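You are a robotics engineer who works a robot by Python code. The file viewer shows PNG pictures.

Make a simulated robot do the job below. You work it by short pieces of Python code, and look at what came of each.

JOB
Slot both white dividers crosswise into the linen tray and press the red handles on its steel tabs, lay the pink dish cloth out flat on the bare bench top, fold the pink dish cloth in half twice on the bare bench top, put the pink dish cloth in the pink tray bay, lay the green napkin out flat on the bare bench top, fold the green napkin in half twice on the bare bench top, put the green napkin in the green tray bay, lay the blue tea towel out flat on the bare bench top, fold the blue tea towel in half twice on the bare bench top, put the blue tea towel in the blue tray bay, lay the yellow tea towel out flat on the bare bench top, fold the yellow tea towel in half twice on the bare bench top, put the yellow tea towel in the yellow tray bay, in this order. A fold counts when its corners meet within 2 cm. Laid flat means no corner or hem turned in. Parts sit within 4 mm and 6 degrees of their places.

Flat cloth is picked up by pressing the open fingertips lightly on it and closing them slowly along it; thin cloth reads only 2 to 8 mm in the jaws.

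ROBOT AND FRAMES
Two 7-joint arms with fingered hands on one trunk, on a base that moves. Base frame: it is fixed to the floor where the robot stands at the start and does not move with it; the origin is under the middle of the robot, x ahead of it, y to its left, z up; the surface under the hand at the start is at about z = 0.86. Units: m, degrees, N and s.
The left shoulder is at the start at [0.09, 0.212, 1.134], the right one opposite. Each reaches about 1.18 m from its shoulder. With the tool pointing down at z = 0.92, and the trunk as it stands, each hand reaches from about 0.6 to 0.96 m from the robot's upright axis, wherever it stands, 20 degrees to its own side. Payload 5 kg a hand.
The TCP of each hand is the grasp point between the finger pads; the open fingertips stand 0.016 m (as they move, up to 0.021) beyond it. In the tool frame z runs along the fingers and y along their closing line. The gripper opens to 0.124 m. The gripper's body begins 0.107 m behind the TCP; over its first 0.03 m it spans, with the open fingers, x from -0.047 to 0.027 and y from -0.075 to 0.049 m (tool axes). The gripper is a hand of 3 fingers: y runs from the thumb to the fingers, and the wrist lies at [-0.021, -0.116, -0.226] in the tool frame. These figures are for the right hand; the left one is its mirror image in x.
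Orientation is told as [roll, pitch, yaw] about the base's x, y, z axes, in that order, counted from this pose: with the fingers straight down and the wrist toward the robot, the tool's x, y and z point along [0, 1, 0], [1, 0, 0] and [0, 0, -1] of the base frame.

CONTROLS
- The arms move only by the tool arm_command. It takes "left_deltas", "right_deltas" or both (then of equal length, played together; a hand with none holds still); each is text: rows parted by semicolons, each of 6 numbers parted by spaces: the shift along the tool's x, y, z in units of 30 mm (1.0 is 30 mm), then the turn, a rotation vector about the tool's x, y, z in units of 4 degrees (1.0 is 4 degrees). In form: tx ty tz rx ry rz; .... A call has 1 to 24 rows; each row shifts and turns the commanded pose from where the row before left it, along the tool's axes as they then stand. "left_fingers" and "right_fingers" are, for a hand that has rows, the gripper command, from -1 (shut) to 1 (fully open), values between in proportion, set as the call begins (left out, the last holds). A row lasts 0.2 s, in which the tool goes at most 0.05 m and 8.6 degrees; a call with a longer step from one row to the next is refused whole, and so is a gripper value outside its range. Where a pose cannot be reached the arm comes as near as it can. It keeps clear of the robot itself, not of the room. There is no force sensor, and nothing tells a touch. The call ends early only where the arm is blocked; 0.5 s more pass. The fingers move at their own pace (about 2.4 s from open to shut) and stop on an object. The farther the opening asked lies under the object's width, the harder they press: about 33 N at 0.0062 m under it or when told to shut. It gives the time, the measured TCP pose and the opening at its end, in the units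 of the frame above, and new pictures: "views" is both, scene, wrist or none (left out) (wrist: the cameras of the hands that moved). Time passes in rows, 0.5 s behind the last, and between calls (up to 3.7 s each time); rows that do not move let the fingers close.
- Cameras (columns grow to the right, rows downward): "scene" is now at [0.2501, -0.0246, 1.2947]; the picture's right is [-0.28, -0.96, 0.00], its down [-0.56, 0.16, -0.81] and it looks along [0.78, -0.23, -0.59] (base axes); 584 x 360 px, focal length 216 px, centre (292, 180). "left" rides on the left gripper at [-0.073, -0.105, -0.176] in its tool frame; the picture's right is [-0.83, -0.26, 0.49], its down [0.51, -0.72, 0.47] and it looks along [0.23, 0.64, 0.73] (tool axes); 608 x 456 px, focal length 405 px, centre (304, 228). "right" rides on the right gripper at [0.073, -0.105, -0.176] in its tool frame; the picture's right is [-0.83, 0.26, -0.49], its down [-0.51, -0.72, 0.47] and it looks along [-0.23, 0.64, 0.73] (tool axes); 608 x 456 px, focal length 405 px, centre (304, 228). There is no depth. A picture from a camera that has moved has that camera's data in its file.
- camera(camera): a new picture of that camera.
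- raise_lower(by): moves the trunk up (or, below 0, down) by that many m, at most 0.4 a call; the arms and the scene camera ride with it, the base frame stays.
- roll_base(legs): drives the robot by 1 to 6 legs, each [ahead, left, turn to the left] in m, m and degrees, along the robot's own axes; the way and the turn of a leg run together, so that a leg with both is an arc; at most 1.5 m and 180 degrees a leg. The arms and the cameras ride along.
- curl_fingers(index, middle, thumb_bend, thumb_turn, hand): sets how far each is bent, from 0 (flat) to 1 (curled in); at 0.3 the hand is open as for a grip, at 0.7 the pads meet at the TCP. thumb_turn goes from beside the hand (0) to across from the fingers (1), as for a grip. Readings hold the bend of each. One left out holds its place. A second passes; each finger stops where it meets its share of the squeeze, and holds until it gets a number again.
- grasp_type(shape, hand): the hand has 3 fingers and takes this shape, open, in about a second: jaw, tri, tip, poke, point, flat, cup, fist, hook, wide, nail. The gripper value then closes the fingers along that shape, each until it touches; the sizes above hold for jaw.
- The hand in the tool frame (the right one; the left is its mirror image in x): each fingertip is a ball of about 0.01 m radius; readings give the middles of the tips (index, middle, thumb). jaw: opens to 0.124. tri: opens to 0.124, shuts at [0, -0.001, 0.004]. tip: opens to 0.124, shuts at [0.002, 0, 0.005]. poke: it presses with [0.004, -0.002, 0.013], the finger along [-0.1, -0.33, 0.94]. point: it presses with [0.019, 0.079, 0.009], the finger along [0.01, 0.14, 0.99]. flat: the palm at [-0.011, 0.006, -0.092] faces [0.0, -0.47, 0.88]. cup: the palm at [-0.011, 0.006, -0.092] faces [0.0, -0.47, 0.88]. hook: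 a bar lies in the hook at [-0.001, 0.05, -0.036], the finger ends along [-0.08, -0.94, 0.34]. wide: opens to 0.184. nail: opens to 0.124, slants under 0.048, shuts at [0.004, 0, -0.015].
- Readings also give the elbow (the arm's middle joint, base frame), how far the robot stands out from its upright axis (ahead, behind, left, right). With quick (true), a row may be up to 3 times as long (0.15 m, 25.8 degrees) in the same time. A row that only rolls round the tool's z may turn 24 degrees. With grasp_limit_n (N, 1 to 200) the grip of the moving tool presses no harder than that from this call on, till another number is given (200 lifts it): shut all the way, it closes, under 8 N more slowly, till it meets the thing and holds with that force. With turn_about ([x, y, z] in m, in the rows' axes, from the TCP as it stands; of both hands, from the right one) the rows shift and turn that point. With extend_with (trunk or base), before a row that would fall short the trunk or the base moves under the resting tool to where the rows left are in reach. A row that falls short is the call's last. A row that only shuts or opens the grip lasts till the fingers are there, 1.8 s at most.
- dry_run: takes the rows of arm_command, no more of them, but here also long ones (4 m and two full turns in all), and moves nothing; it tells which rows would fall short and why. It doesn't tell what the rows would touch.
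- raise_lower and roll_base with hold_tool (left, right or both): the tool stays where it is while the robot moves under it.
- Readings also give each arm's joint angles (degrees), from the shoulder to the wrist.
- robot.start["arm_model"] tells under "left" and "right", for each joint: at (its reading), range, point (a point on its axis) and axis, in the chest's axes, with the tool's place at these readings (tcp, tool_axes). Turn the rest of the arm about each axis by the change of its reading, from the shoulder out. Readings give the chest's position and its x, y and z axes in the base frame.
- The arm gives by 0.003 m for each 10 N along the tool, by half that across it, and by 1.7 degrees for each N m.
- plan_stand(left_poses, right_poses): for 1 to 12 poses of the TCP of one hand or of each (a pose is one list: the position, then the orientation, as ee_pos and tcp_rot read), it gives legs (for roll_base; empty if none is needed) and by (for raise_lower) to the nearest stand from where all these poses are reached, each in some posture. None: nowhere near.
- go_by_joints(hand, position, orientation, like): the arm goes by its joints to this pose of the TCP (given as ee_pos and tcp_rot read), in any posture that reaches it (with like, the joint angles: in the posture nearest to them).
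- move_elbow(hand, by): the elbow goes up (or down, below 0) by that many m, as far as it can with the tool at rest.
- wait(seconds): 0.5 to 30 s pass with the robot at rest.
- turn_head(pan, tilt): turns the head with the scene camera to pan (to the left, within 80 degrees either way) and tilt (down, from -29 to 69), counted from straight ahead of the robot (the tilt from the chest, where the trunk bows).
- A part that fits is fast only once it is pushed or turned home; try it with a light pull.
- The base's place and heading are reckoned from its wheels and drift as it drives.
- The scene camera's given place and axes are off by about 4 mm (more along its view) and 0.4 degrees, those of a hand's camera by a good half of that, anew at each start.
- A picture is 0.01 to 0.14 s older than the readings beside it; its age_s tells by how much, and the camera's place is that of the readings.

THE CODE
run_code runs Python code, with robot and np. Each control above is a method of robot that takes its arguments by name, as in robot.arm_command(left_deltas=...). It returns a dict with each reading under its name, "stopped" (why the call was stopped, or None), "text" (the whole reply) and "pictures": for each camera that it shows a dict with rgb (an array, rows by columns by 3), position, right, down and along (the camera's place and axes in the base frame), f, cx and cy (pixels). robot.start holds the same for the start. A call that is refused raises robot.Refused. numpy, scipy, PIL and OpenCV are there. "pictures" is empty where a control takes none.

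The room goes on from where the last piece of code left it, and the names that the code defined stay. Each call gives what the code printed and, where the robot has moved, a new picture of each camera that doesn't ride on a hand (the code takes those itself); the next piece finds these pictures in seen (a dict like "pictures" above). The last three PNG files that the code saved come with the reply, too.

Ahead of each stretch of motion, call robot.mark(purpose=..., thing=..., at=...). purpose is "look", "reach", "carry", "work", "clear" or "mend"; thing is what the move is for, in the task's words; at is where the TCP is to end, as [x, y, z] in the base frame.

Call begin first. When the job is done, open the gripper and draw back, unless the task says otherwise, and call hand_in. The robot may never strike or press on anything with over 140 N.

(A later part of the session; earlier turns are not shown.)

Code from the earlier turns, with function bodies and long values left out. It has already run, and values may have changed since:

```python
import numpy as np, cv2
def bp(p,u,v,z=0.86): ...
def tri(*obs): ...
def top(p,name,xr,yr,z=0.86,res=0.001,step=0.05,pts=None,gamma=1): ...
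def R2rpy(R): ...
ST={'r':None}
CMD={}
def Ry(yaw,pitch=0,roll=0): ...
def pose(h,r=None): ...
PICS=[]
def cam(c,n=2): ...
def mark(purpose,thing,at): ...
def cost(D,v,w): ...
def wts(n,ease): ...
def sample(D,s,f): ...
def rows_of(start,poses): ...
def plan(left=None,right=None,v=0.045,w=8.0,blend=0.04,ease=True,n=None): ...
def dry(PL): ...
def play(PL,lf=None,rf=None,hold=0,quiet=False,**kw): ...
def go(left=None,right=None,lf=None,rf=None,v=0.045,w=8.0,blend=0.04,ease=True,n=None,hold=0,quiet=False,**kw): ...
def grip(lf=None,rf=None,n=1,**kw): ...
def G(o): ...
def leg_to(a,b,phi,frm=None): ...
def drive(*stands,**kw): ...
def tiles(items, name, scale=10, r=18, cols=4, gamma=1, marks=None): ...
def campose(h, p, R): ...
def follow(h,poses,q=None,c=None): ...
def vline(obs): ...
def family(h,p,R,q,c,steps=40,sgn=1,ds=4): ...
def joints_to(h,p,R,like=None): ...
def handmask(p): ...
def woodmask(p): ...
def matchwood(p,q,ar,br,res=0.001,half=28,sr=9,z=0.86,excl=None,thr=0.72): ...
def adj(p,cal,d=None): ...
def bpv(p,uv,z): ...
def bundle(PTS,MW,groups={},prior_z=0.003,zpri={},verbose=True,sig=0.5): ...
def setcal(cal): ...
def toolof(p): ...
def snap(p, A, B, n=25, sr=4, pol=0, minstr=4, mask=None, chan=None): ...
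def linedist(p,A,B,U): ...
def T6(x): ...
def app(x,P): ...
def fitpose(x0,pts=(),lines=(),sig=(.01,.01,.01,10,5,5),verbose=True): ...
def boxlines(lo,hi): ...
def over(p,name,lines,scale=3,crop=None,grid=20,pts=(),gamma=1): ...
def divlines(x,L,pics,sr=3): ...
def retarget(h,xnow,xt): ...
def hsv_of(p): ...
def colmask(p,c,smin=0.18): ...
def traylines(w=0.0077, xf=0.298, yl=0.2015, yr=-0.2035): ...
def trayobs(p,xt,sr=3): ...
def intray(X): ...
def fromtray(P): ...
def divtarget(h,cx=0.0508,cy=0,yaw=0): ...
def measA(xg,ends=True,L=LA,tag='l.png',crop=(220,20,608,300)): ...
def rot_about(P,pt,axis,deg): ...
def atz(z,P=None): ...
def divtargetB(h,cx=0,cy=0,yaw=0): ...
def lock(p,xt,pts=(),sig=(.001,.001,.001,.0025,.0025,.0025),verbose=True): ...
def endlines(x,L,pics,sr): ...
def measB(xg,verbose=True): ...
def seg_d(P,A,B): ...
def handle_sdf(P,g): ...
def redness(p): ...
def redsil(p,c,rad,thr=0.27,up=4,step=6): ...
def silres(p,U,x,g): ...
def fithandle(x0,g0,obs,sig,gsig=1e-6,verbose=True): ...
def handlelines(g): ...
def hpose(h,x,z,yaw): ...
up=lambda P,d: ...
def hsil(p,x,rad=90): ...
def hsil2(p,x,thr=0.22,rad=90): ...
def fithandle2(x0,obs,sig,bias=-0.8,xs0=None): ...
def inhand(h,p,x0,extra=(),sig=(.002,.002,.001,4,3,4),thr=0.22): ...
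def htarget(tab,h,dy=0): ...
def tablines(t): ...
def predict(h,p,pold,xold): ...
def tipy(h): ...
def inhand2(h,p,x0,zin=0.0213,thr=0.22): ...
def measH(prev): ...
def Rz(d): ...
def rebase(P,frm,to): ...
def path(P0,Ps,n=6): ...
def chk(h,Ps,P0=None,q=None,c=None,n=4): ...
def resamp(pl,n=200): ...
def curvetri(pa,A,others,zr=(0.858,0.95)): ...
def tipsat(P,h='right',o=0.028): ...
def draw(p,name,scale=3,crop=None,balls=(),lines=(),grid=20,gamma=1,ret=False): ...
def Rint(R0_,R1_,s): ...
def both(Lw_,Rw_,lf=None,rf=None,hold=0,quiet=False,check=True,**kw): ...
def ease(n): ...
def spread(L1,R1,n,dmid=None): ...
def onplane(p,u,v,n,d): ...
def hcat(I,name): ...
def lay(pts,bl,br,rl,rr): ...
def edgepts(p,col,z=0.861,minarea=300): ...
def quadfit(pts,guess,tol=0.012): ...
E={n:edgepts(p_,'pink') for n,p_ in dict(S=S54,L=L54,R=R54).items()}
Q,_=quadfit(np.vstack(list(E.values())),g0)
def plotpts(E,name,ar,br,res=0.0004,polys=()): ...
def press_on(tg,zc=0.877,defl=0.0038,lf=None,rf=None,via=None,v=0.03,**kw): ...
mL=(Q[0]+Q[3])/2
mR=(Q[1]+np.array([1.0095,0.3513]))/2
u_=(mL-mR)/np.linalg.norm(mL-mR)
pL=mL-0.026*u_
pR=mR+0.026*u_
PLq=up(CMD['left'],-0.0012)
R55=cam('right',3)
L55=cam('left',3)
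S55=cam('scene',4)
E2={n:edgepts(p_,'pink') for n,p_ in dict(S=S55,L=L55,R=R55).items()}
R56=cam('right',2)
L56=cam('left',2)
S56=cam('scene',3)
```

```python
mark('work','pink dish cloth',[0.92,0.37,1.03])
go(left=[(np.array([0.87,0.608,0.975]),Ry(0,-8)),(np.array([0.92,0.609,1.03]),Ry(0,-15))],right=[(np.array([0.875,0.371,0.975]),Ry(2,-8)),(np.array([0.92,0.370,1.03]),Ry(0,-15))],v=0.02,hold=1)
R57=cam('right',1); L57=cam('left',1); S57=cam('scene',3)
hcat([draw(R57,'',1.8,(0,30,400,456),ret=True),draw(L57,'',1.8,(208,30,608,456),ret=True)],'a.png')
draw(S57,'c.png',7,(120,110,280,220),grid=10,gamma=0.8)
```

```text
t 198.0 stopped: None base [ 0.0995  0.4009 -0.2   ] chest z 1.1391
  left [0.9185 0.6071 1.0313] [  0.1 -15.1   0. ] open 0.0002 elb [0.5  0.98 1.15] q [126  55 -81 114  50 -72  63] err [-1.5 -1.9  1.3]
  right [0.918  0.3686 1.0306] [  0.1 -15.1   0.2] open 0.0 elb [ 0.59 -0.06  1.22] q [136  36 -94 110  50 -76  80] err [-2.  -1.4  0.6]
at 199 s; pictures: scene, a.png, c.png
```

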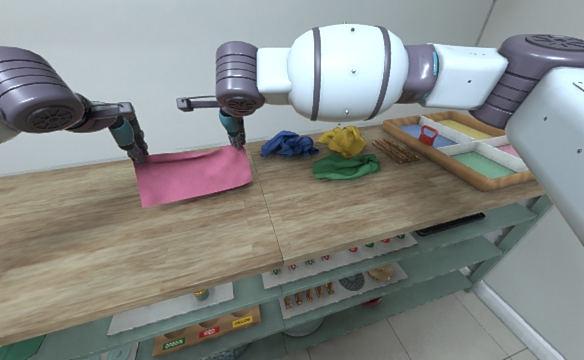

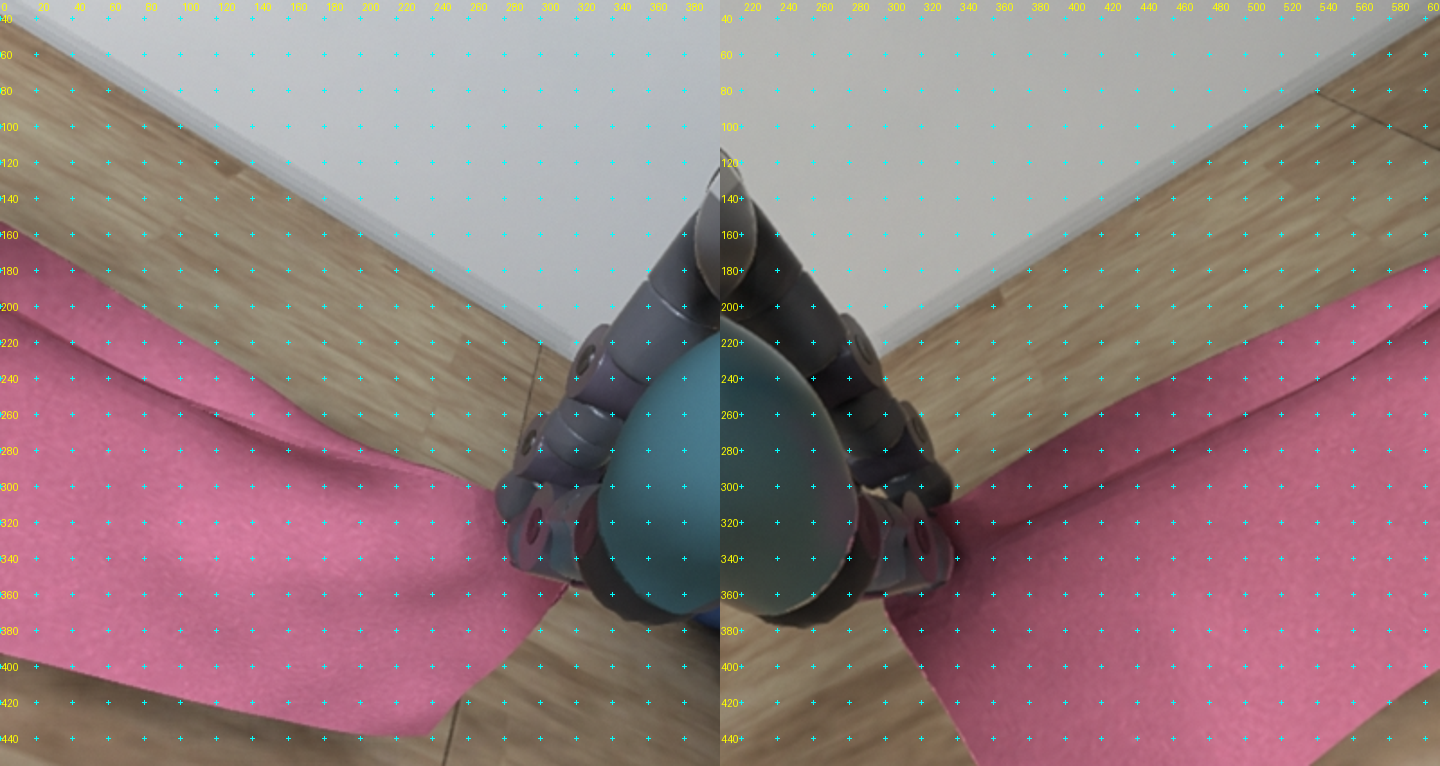

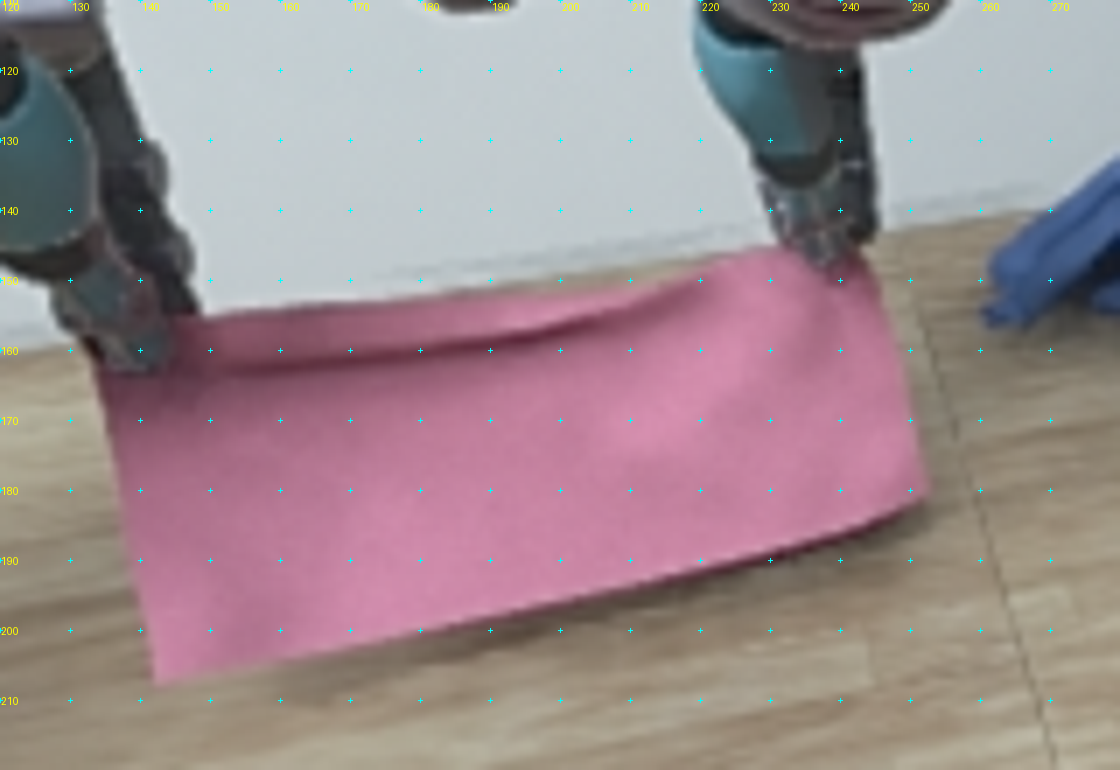

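```python
R57=cam('right',2); L57=cam('left',2); S57=cam('scene',4)
print(tri((R57,237,438),(S57,252.5,181)))
for uv in [(142,207),(190,197),(252.5,181)]:
    print([np.round(bp(S57,*uv,z),3) for z in (0.87,0.885,0.90)])
draw(S57,'c.png',7,(120,110,280,220),grid=10,gamma=0.8)
```

```text
(array([0.9154, 0.341 , 0.8894]), [array([-1. ,  0.2]), array([ 0.2, -0.2])])
[array([0.911, 0.66 , 0.87 ]), array([0.891, 0.65 , 0.885]), array([0.871, 0.64 , 0.9  ])]
[array([0.917, 0.532, 0.87 ]), array([0.897, 0.527, 0.885]), array([0.876, 0.521, 0.9  ])]
[array([0.942, 0.34 , 0.87 ]), array([0.921, 0.341, 0.885]), array([0.9  , 0.343, 0.9  ])]
at 199 s; pictures: c.png
```

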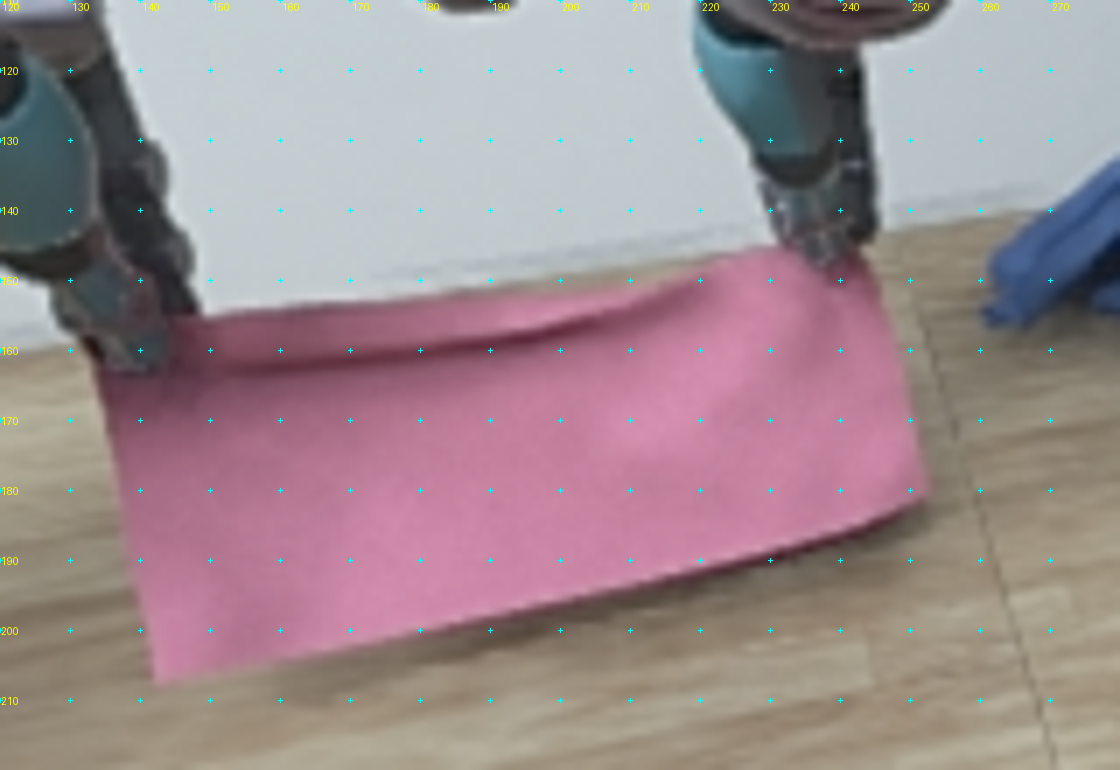

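```python
mark('work','pink dish cloth',[0.75,0.37,0.886])
pts_=[(0.905,1.003),(0.85,0.975),(0.79,0.925),(0.76,0.898),(0.75,0.886)]
Lp_,Rp_=lay(pts_,0.608,0.370,[(0,-15),(-4,-16),(-10,-18),(-14,-18),(-15,-18)],[(0,-15),(4,-16),(10,-18),(14,-18),(15,-18)])
PL=plan(left=Lp_,right=Rp_,v=0.02,blend=0.02)
t_=dry(PL)['text']; print(t_[:100])
if t_.startswith('every'):
    play(PL)
    R58=cam('right',2); L58=cam('left',2); S58=cam('scene',3)
    draw(S58,'c.png',6,(110,170,300,280),grid=10,gamma=0.8); draw(R58,'a.png',2.5,(0,30,400,420));draw(L58,'b.png',2.5,(208,30,608,420))
```

```text
every row is in reach
left fingertips at the last pose, as now bent (base frame): [[0.882, 0.383, 0.
t 202.3 stopped: None base [ 0.0995  0.4009 -0.2   ] chest z 1.1393
  left [0.7489 0.6074 0.8856] [  0.1 -18.2 -15. ] open 0.0002 elb [0.36 1.06 1.09] q [112  73 -87 138  32 -56  67] err [-1.1 -0.6 -0.4]
  right [0.7511 0.3692 0.8864] [ -0.  -18.4  15.1] open 0.0 elb [ 0.54 -0.14  1.14] q [ 126   46 -102  136   27  -73   89] err [ 1.1 -0.8  0.4]
at 203 s; pictures: scene, c.png, a.png, b.png
```

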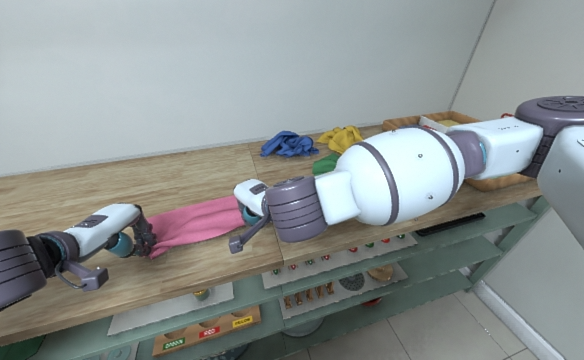

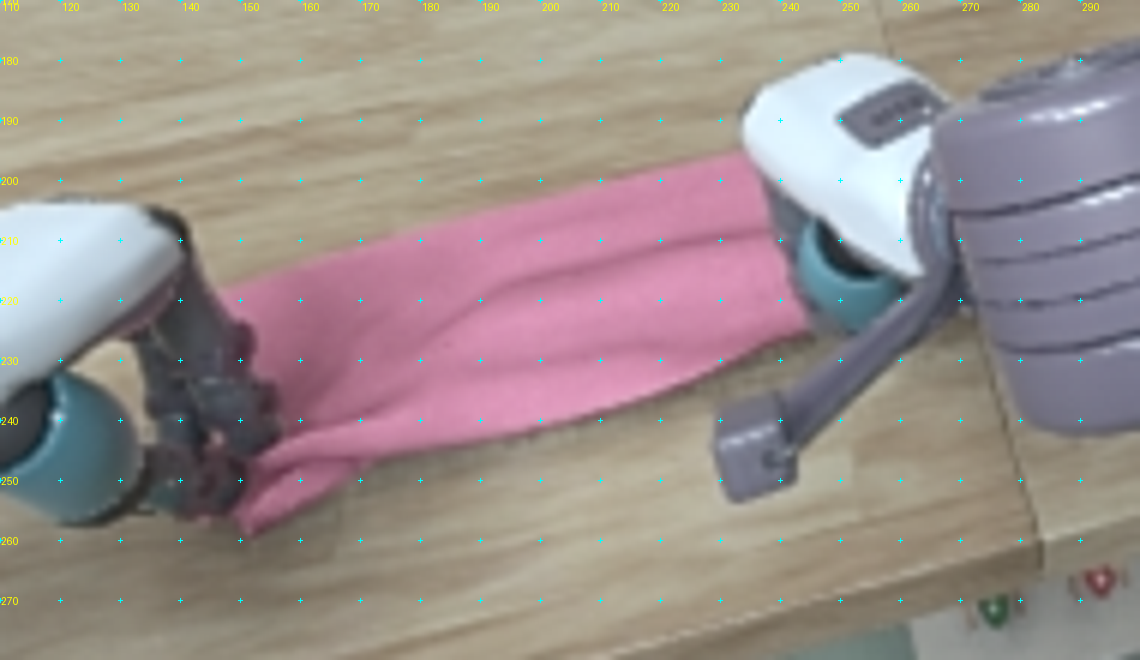

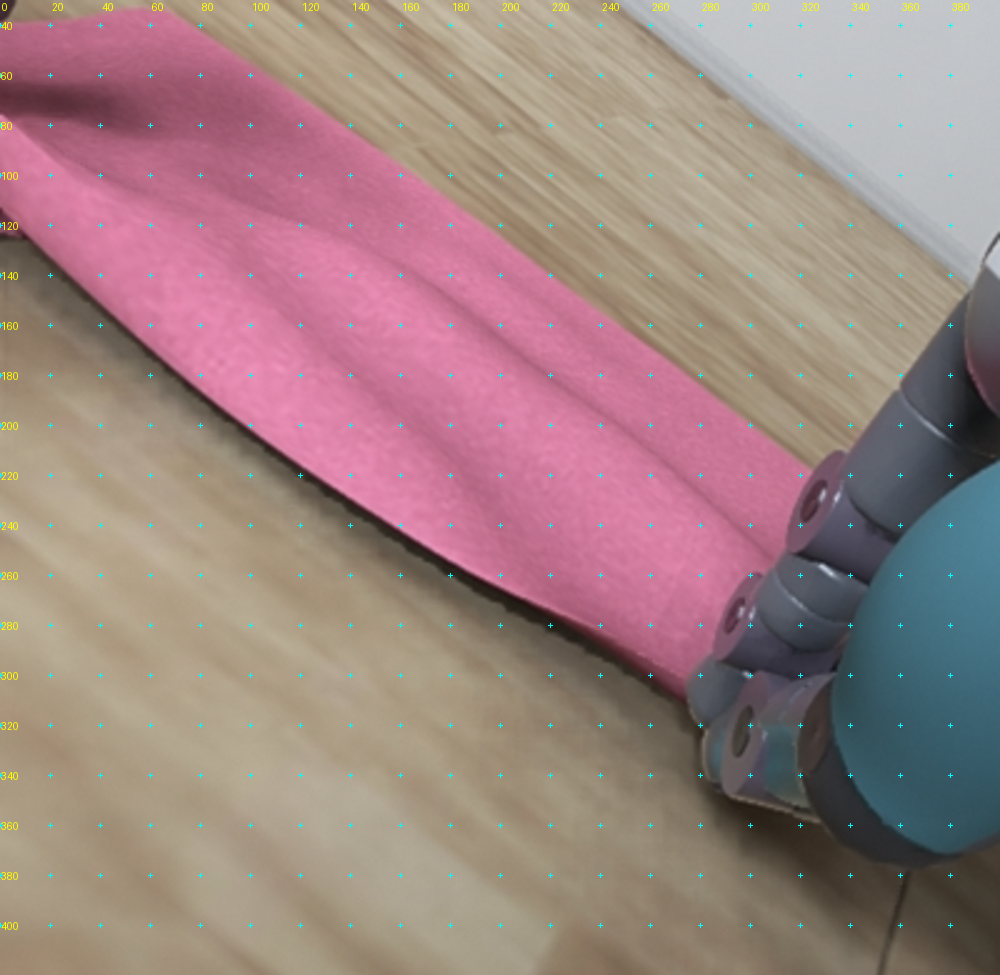

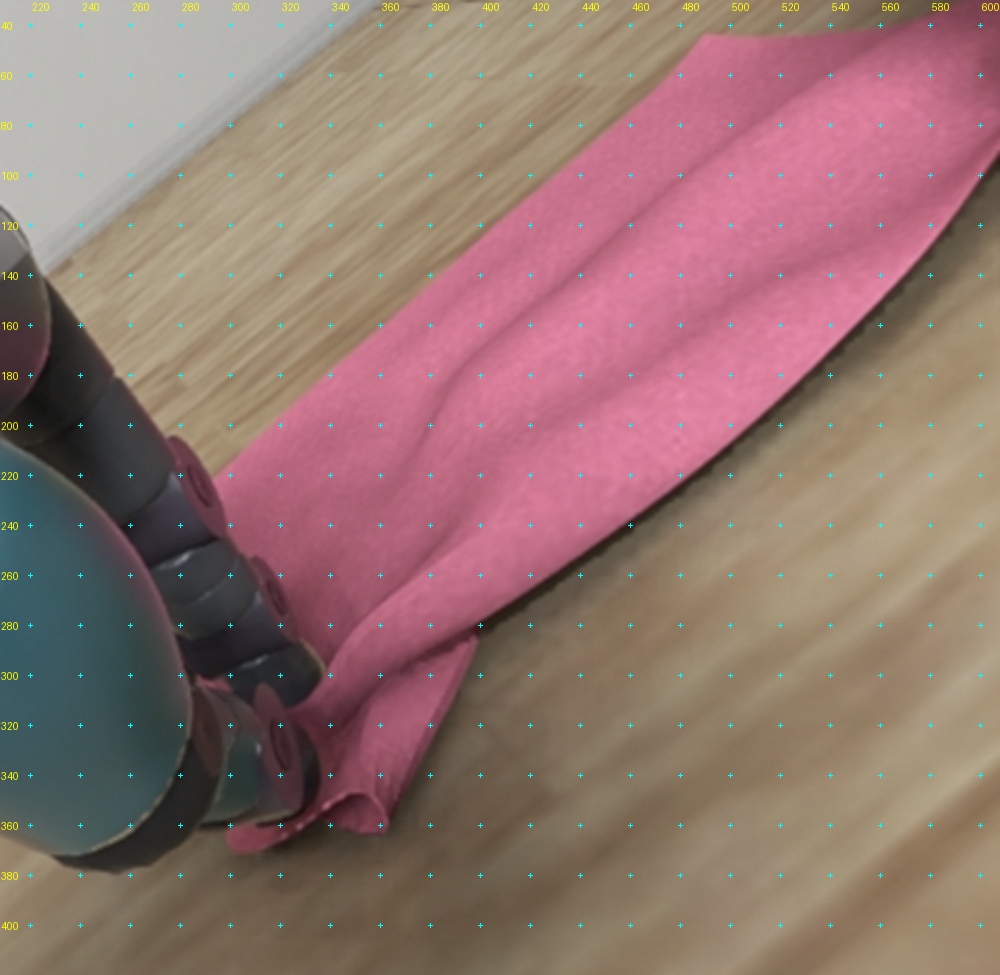

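```python
mark('mend','pink dish cloth',[1.03,0.37,1.04])
pts_=[(0.79,0.97),(0.88,1.045),(1.03,1.05)]
Lp_,Rp_=lay(pts_,0.608,0.370,[(-12,-20),(-6,-25),(-3,-35)],[(12,-20),(6,-25),(3,-35)])
PL=plan(left=Lp_,right=Rp_,v=0.028,blend=0.05)
t_=dry(PL)['text']; print(t_[:100])
if t_.startswith('every'):
    play(PL,hold=1)
    R59=cam('right',1); L59=cam('left',1); S59=cam('scene',3)
    hcat([draw(R59,'',1.8,(0,30,400,456),ret=True),draw(L59,'',1.8,(208,30,608,456),ret=True)],'a.png')
    draw(S59,'c.png',7,(120,100,280,210),grid=10,gamma=0.8)
```

```text
every row is in reach
left fingertips at the last pose, as now bent (base frame): [[1.155, 0.31, 1.0
t 206.9 stopped: None base [ 0.0996  0.4008 -0.2   ] chest z 1.1384
  left [1.0275 0.6065 1.0515] [  0.4 -35.1  -3.2] open 0.0002 elb [0.51 0.97 1.12] q [121  52 -81 105  28 -55  68] err [-2.5 -1.5  1.5]
  right [1.0307 0.3684 1.0499] [  0.3 -35.1   2.9] open 0.0 elb [ 0.6  -0.06  1.19] q [133  35 -97 102  25 -64  85] err [ 0.7 -1.6 -0.1]
at 209 s; pictures: scene, a.png, c.png
```

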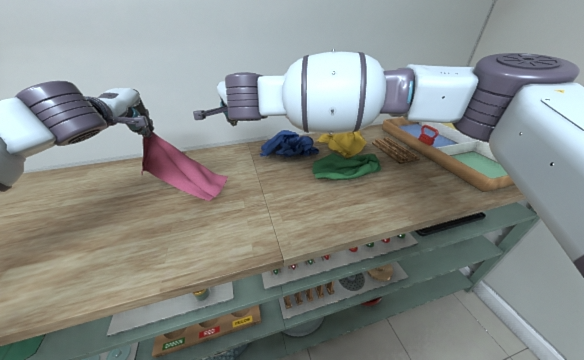

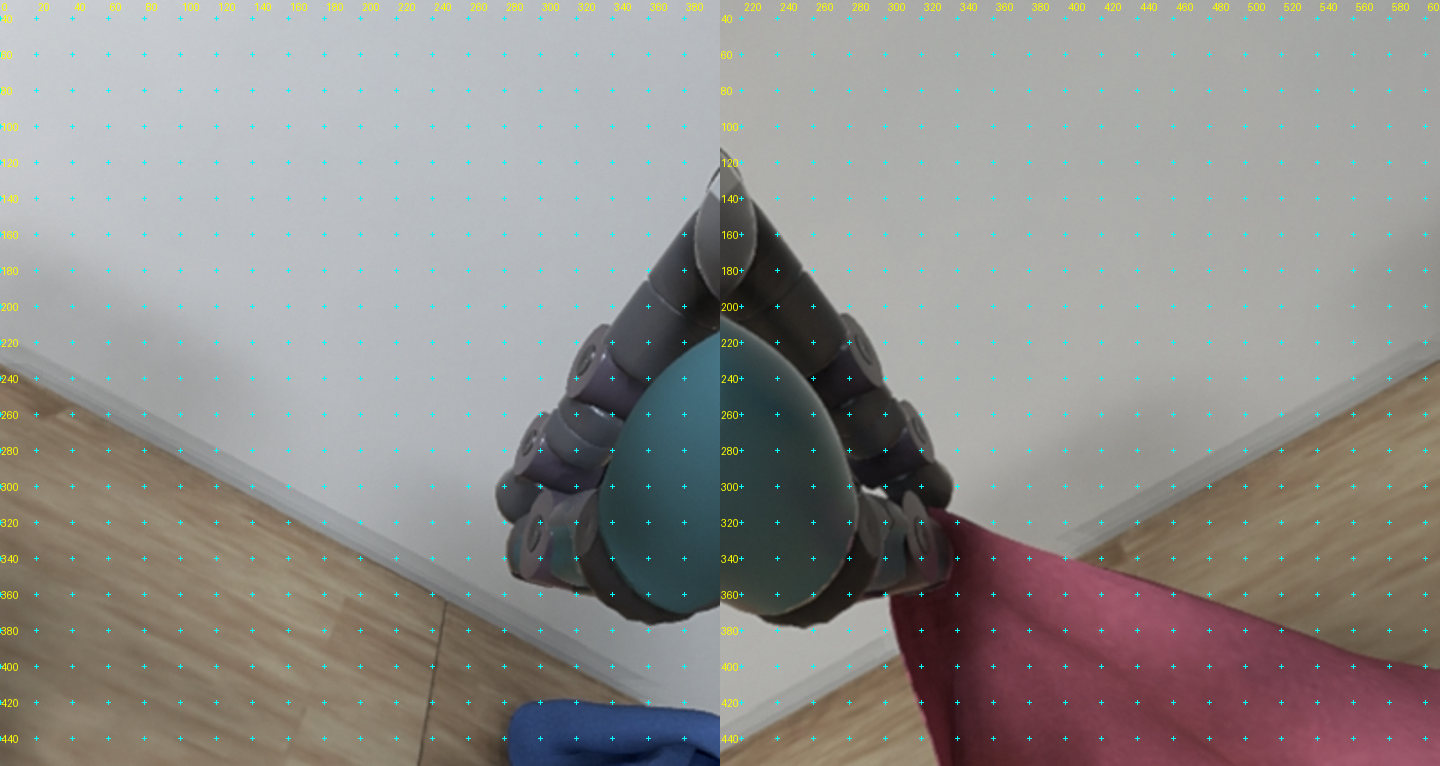

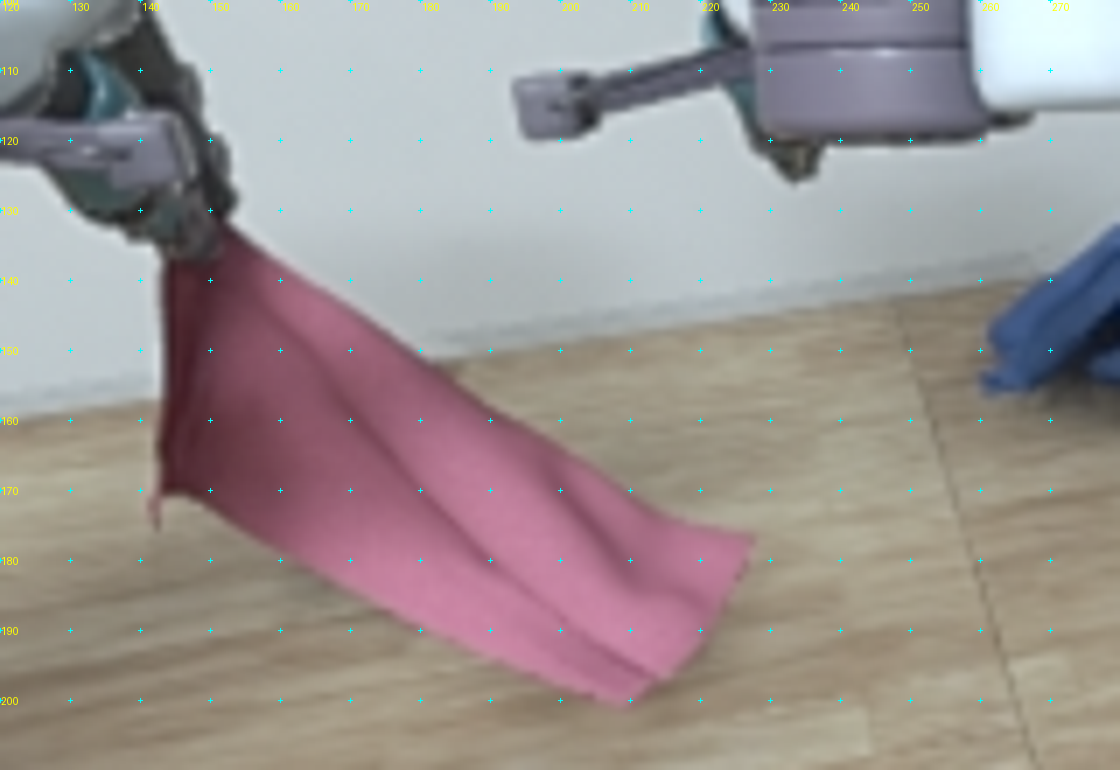

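```python
def tiplog(t0=0):
    rows=[]
    for p_ in PICS:
        r_=p_.get('state')
        if not isinstance(r_,dict) or r_['clock']<t0: continue
        for h in ('left','right'):
            f_=np.array(r_[h+'_fingertips']); rows.append((h,r_['clock'],r_[h+'_opening'],r_[h+'_ee_pos'][2],*f_[:,2],*f_[:,1],*r_[h+'_bend'][:3]))
    for h in ('left','right'):
        last=None
        for x in rows:
            if x[0]==h and x[2]<0.012:
                if x[1]!=last: print(h[0],'t%.1f o %.4f z %.4f | tz %.4f %.4f %.4f | ty %.4f %.4f %.4f | %.2f %.2f %.2f'%x[1:])
                last=x[1]
tiplog(100)
```

```text
l t110.9 o 0.0084 z 0.8758 | tz 0.0026 0.0042 0.0018 | ty 0.0071 0.0097 -0.0114 | 0.71 0.70 0.67
l t112.7 o 0.0039 z 0.9054 | tz 0.0029 0.0023 0.0010 | ty 0.0052 0.0068 -0.0061 | 0.71 0.71 0.72
l t117.0 o 0.0001 z 0.9525 | tz 0.0044 0.0039 0.0018 | ty 0.0056 0.0048 -0.0055 | 0.71 0.71 0.71
l t120.7 o 0.0001 z 1.2314 | tz 0.0044 0.0039 0.0018 | ty 0.0056 0.0048 -0.0055 | 0.71 0.71 0.71
l t127.0 o 0.0001 z 1.2311 | tz 0.0044 0.0039 0.0018 | ty 0.0056 0.0048 -0.0055 | 0.71 0.71 0.71
l t128.5 o 0.0001 z 1.2311 | tz 0.0044 0.0039 0.0018 | ty 0.0056 0.0048 -0.0055 | 0.71 0.71 0.71
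l t131.5 o 0.0001 z 1.2310 | tz 0.0044 0.0039 0.0018 | ty 0.0056 0.0048 -0.0055 | 0.71 0.71 0.71
l t135.0 o 0.0001 z 1.1677 | tz 0.0044 0.0039 0.0018 | ty 0.0056 0.0048 -0.0055 | 0.71 0.71 0.71
l t140.7 o 0.0001 z 0.8813 | tz 0.0042 0.0026 0.0025 | ty 0.0040 0.0014 -0.0045 | 0.71 0.72 0.72
l t142.4 o 0.0001 z 0.9158 | tz 0.0037 0.0026 0.0025 | ty 0.0040 0.0014 -0.0045 | 0.71 0.72 0.72
l t173.5 o 0.0002 z 1.1718 | tz 0.0055 0.0043 0.0043 | ty 0.0040 0.0024 -0.0112 | 0.70 0.71 0.70
l t178.5 o 0.0002 z 0.9082 | tz 0.0055 0.0043 0.0043 | ty 0.0040 0.0024 -0.0103 | 0.70 0.71 0.70
l t190.6 o 0.0002 z 0.8763 | tz 0.0054 0.0050 0.0048 | ty 0.0035 0.0032 -0.0151 | 0.70 0.71 0.70
l t192.9 o 0.0002 z 0.9158 | tz 0.0056 0.0041 0.0048 | ty 0.0039 0.0009 -0.0133 | 0.70 0.72 0.70
l t198.0 o 0.0002 z 1.0313 | tz 0.0056 0.0041 0.0048 | ty 0.0039 0.0009 -0.0133 | 0.70 0.72 0.70
l t202.3 o 0.0002 z 0.8856 | tz 0.0056 0.0041 0.0048 | ty 0.0039 0.0009 -0.0133 | 0.70 0.72 0.70
l t206.9 o 0.0002 z 1.0515 | tz 0.0056 0.0041 0.0048 | ty 0.0039 0.0009 -0.0133 | 0.70 0.72 0.70
r t131.5 o 0.0001 z 0.9993 | tz 0.0064 0.0050 0.0053 | ty 0.0082 0.0013 -0.0073 | 0.69 0.71 0.70
r t135.0 o 0.0001 z 1.1674 | tz 0.0054 0.0042 0.0038 | ty 0.0085 0.0013 -0.0078 | 0.68 0.72 0.70
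r t140.7 o 0.0001 z 0.8886 | tz 0.0054 0.0042 0.0038 | ty 0.0085 0.0013 -0.0078 | 0.68 0.72 0.70
r t142.4 o 0.0001 z 0.9124 | tz 0.0054 0.0042 0.0038 | ty 0.0085 0.0013 -0.0078 | 0.68 0.72 0.70
r t146.2 o 0.0001 z 1.2277 | tz 0.0054 0.0042 0.0038 | ty 0.0085 0.0013 -0.0078 | 0.68 0.72 0.70
r t153.6 o 0.0001 z 1.2503 | tz 0.0054 0.0042 0.0038 | ty 0.0085 0.0013 -0.0078 | 0.68 0.72 0.70
r t162.3 o 0.0001 z 1.2497 | tz 0.0056 0.0042 0.0043 | ty 0.0071 0.0013 -0.0083 | 0.69 0.72 0.70
r t166.6 o 0.0001 z 1.2500 | tz 0.0056 0.0042 0.0043 | ty 0.0071 0.0013 -0.0083 | 0.69 0.72 0.70
r t173.5 o 0.0001 z 1.1726 | tz 0.0061 0.0042 0.0035 | ty 0.0078 0.0013 -0.0087 | 0.69 0.72 0.70
r t178.5 o 0.0001 z 0.9116 | tz 0.0061 0.0042 0.0035 | ty 0.0078 0.0013 -0.0087 | 0.69 0.72 0.70
r t190.6 o 0.0000 z 0.8778 | tz 0.0056 0.0054 0.0045 | ty 0.0043 0.0028 -0.0137 | 0.70 0.71 0.70
r t192.9 o 0.0000 z 0.9147 | tz 0.0041 0.0039 0.0041 | ty 0.0010 0.0008 -0.0083 | 0.71 0.72 0.70
r t198.0 o 0.0000 z 1.0306 | tz 0.0041 0.0037 0.0025 | ty 0.0010 -0.0001 -0.0068 | 0.71 0.72 0.70
r t202.3 o 0.0000 z 0.8864 | tz 0.0041 0.0037 0.0025 | ty 0.0010 -0.0001 -0.0068 | 0.71 0.72 0.70
r t206.9 o 0.0000 z 1.0499 | tz 0.0046 0.0049 0.0043 | ty 0.0028 0.0067 -0.0099 | 0.70 0.71 0.70
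at 209 s; pictures: none, as the robot has not moved
```

```python
S60=cam('scene',6)
top(S60,'a.png',(0.80,1.15),(0.35,0.72),z=0.861,res=0.0004)
draw(S60,'c.png',9,(130,120,240,210),grid=10,gamma=0.8)
print(bp(S60,208,201.5,0.861),bp(S60,227.5,177,0.861))
```

```text
[0.8887 0.4815 0.861 ] [1.0016 0.4187 0.861 ]
at 215 s; pictures: a.png, c.png
```

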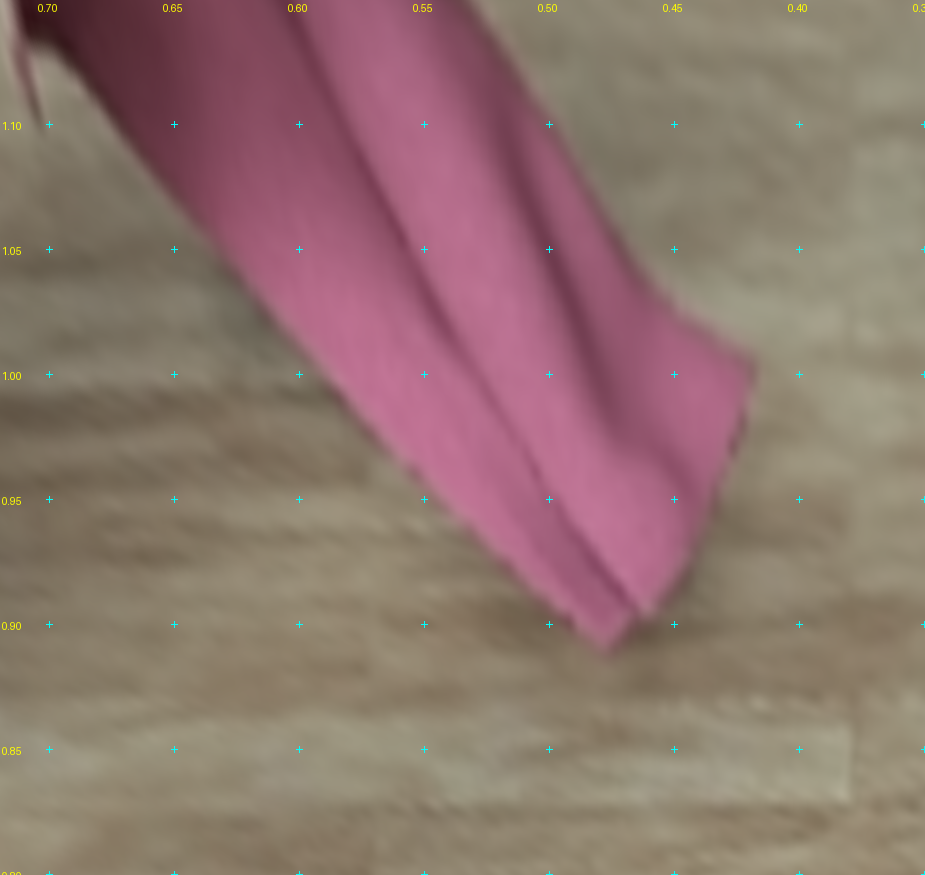

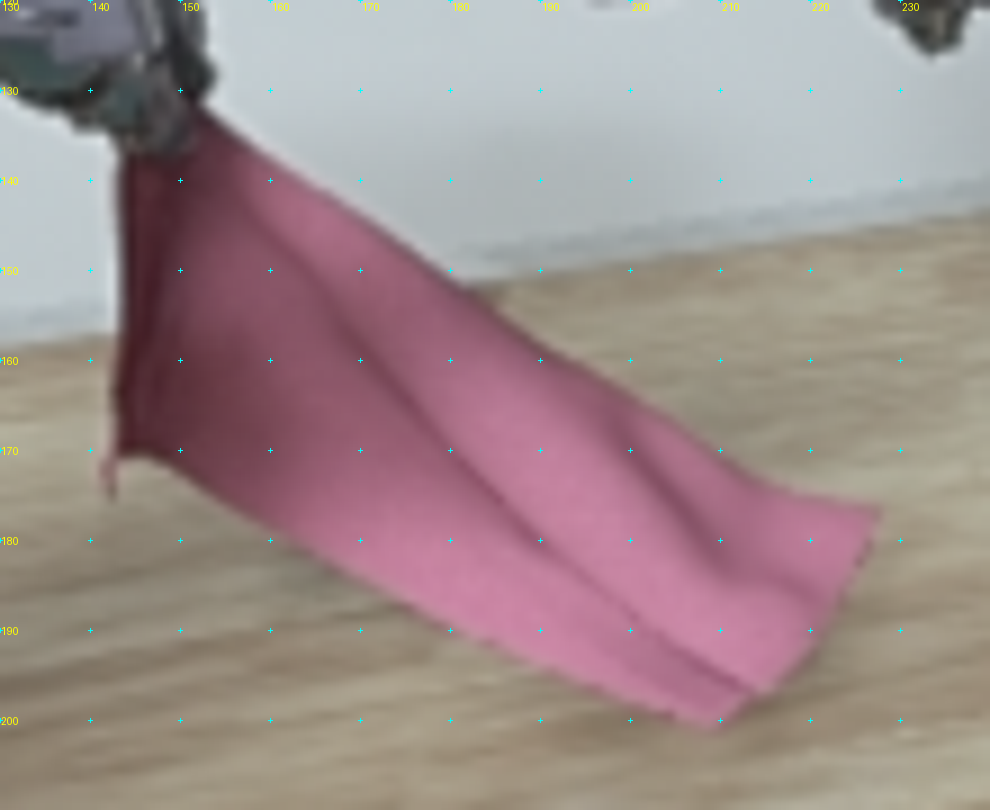

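```python
mark('mend','pink dish cloth',[1.0,0.45,0.877])
PL=plan(right=[(np.array([0.985,0.42,0.95]),Ry(58,0))],v=0.03,w=7)
t_=dry(PL)['text']; print(t_[:100])
if t_.startswith('every'):
    play(PL,rf=G(0.034))
    R61=cam('right',3); S61=cam('scene',3)
    draw(R61,'a.png',2); top(R61,'b.png',(0.85,1.12),(0.37,0.62),z=0.861,res=0.0003)
```

```text
every row is in reach
right fingertips at the last pose, as now bent (base frame): [[1.057, 0.158, 0
t 218.7 stopped: None base [ 0.0995  0.4009 -0.2   ] chest z 1.1478
  left [1.0272 0.6069 1.0501] [  0.4 -34.9  -3.1] open 0.0002 elb [0.51 0.96 1.12] q [120  52 -82 105  26 -55  68] err [-2.8 -1.1  0.1]
  right [0.9841 0.4191 0.949 ] [ 0.2 -0.4 57.9] open 0.0349 elb [0.63 0.   1.2 ] q [132  27 -99  77 106 -50 -12] err [-0.9 -0.9 -1. ]
at 221 s; pictures: scene, a.png, b.png
```

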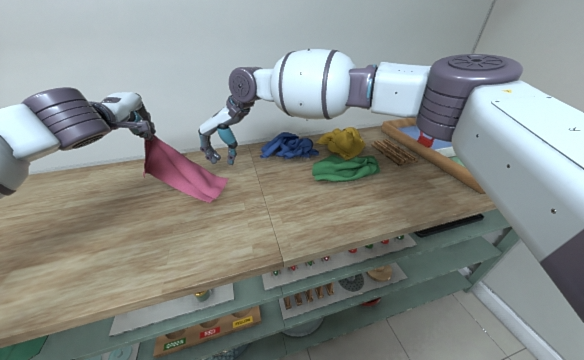

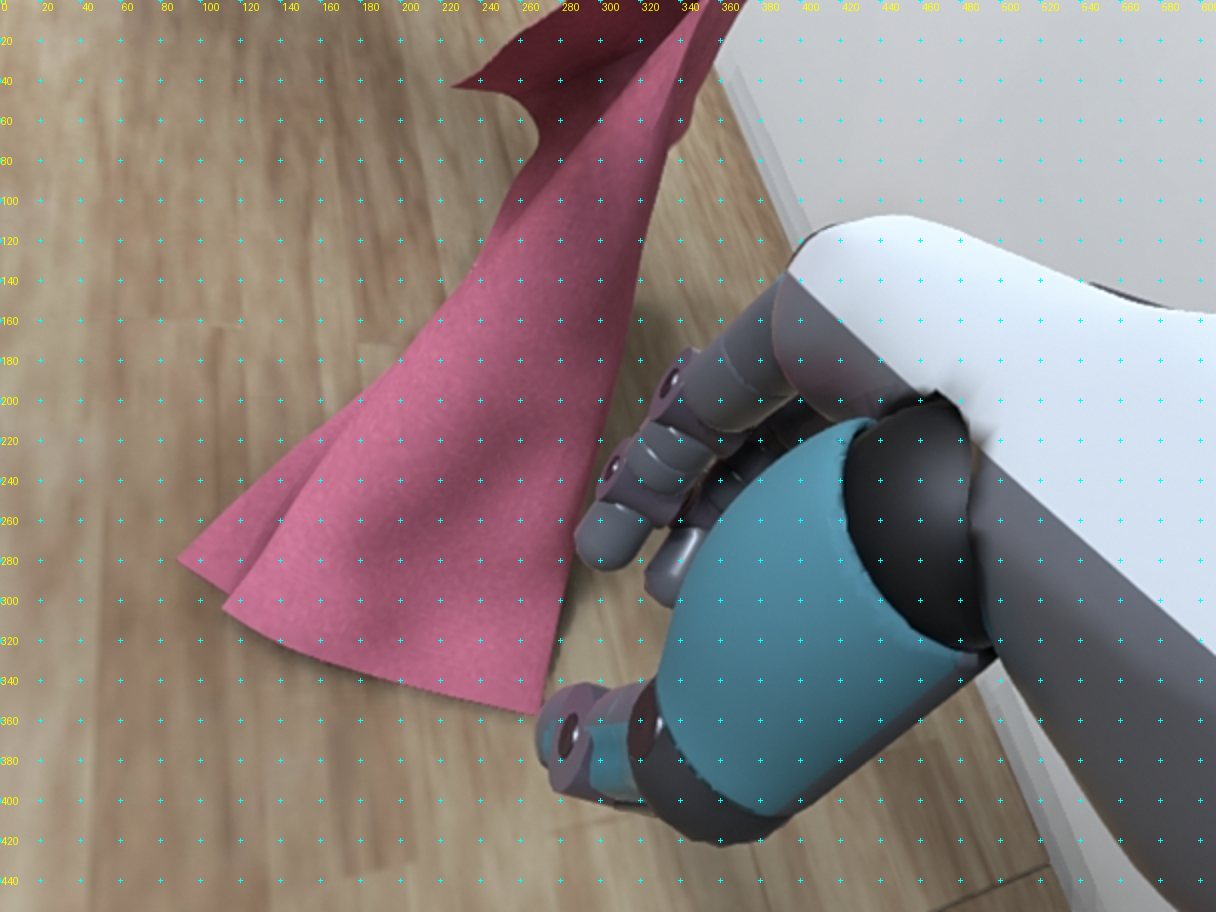

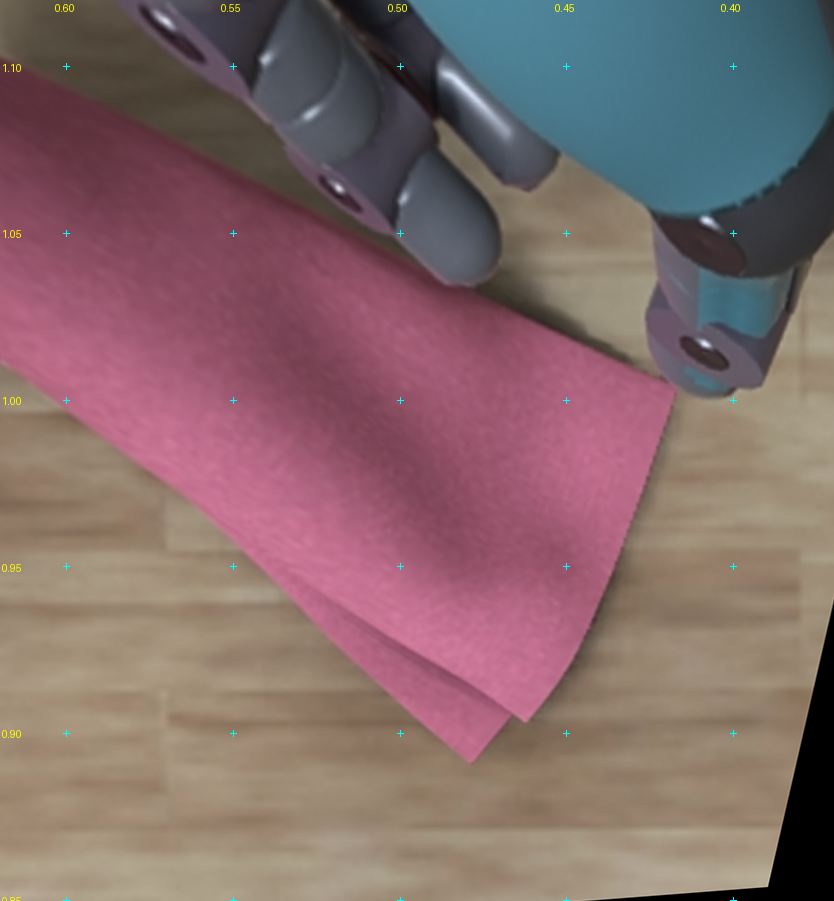

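```python
def dirv(d): return np.array([np.cos(np.radians(d)),np.sin(np.radians(d))])
tip=np.array([1.003,0.418]); pR=tip+0.018*dirv(155)+0.0295*dirv(65); print(pR)
mark('reach','pink dish cloth',[*pR,0.877])
if press_on({'right':(pR,Ry(65,-0.8))},v=0.025):
    both(None,[CMD['right']]*8,rf=-1,check=False,grasp_limit_n=7.5)
    print(ST['r']['right_fingertips'])
    R62=cam('right',2)
    go(right=[up(CMD['right'],0.05)],v=0.012)
    print(ST['r']['right_fingertips'])
    R63=cam('right',2); S63=cam('scene',3)
    hcat([draw(R62,'',3.5,(190,200,400,420),gamma=0.7,ret=True),draw(R63,'',3.5,(190,200,400,420),gamma=0.7,ret=True)],'a.png')
    draw(S63,'c.png',9,(130,120,250,210),grid=10,gamma=0.8)
```

```text
[0.9992 0.4523]
right free err [ 1.7 -0.6  0.2] rpy [ 0.  -0.9 65. ]
t 224.5 stopped: None base [ 0.0996  0.4008 -0.2   ] chest z 1.1459
  left [1.0274 0.6062 1.0506] [  0.4 -35.1  -3.2] open 0.0002 elb [0.51 0.97 1.12] q [121  52 -82 105  27 -55  68] err [-2.6 -1.8  0.6]
  right [1.0001 0.4537 0.8759] [ 0.  -1.  64.8] open 0.0351 elb [0.64 0.04 1.14] q [125  23 -97  70 108 -49 -23] err [1.9 1.  2.8]
t 227.0 stopped: None base [ 0.0996  0.4009 -0.2   ] chest z 1.1458
  left [1.0276 0.6063 1.0502] [  0.4 -35.1  -3.2] open 0.0002 elb [0.51 0.97 1.12] q [121  52 -82 105  27 -55  68] err [-2.4 -1.7  0.2]
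  right [0.9991 0.455  0.8776] [ 0.  -1.  64.8] open 0.0003 elb [0.64 0.04 1.14] q [125  23 -97  70 108 -49 -23] err [1.  2.3 4.5]
[[0.0093, 0.0117, 0.0066], [-0.0156, 0.0013, 0.0044], [0.0002, -0.0069, 0.0039]]
t 229.7 stopped: None base [ 0.0995  0.4009 -0.2   ] chest z 1.1435
  left [1.028  0.6063 1.0502] [  0.4 -35.   -3.2] open 0.0002 elb [0.51 0.97 1.12] q [121  52 -82 105  27 -55  68] err [-2.  -1.7  0.2]
  right [0.999  0.452  0.9236] [ 0.  -0.9 65. ] open 0.0003 elb [0.64 0.04 1.16] q [128  23 -96  71 109 -52 -22] err [ 0.9 -0.8  0.5]
[[0.0076, 0.0102, 0.0052], [-0.0151, 0.0001, 0.0041], [-0.0023, -0.0054, 0.0032]]
at 232 s; pictures: scene, a.png, c.png
```

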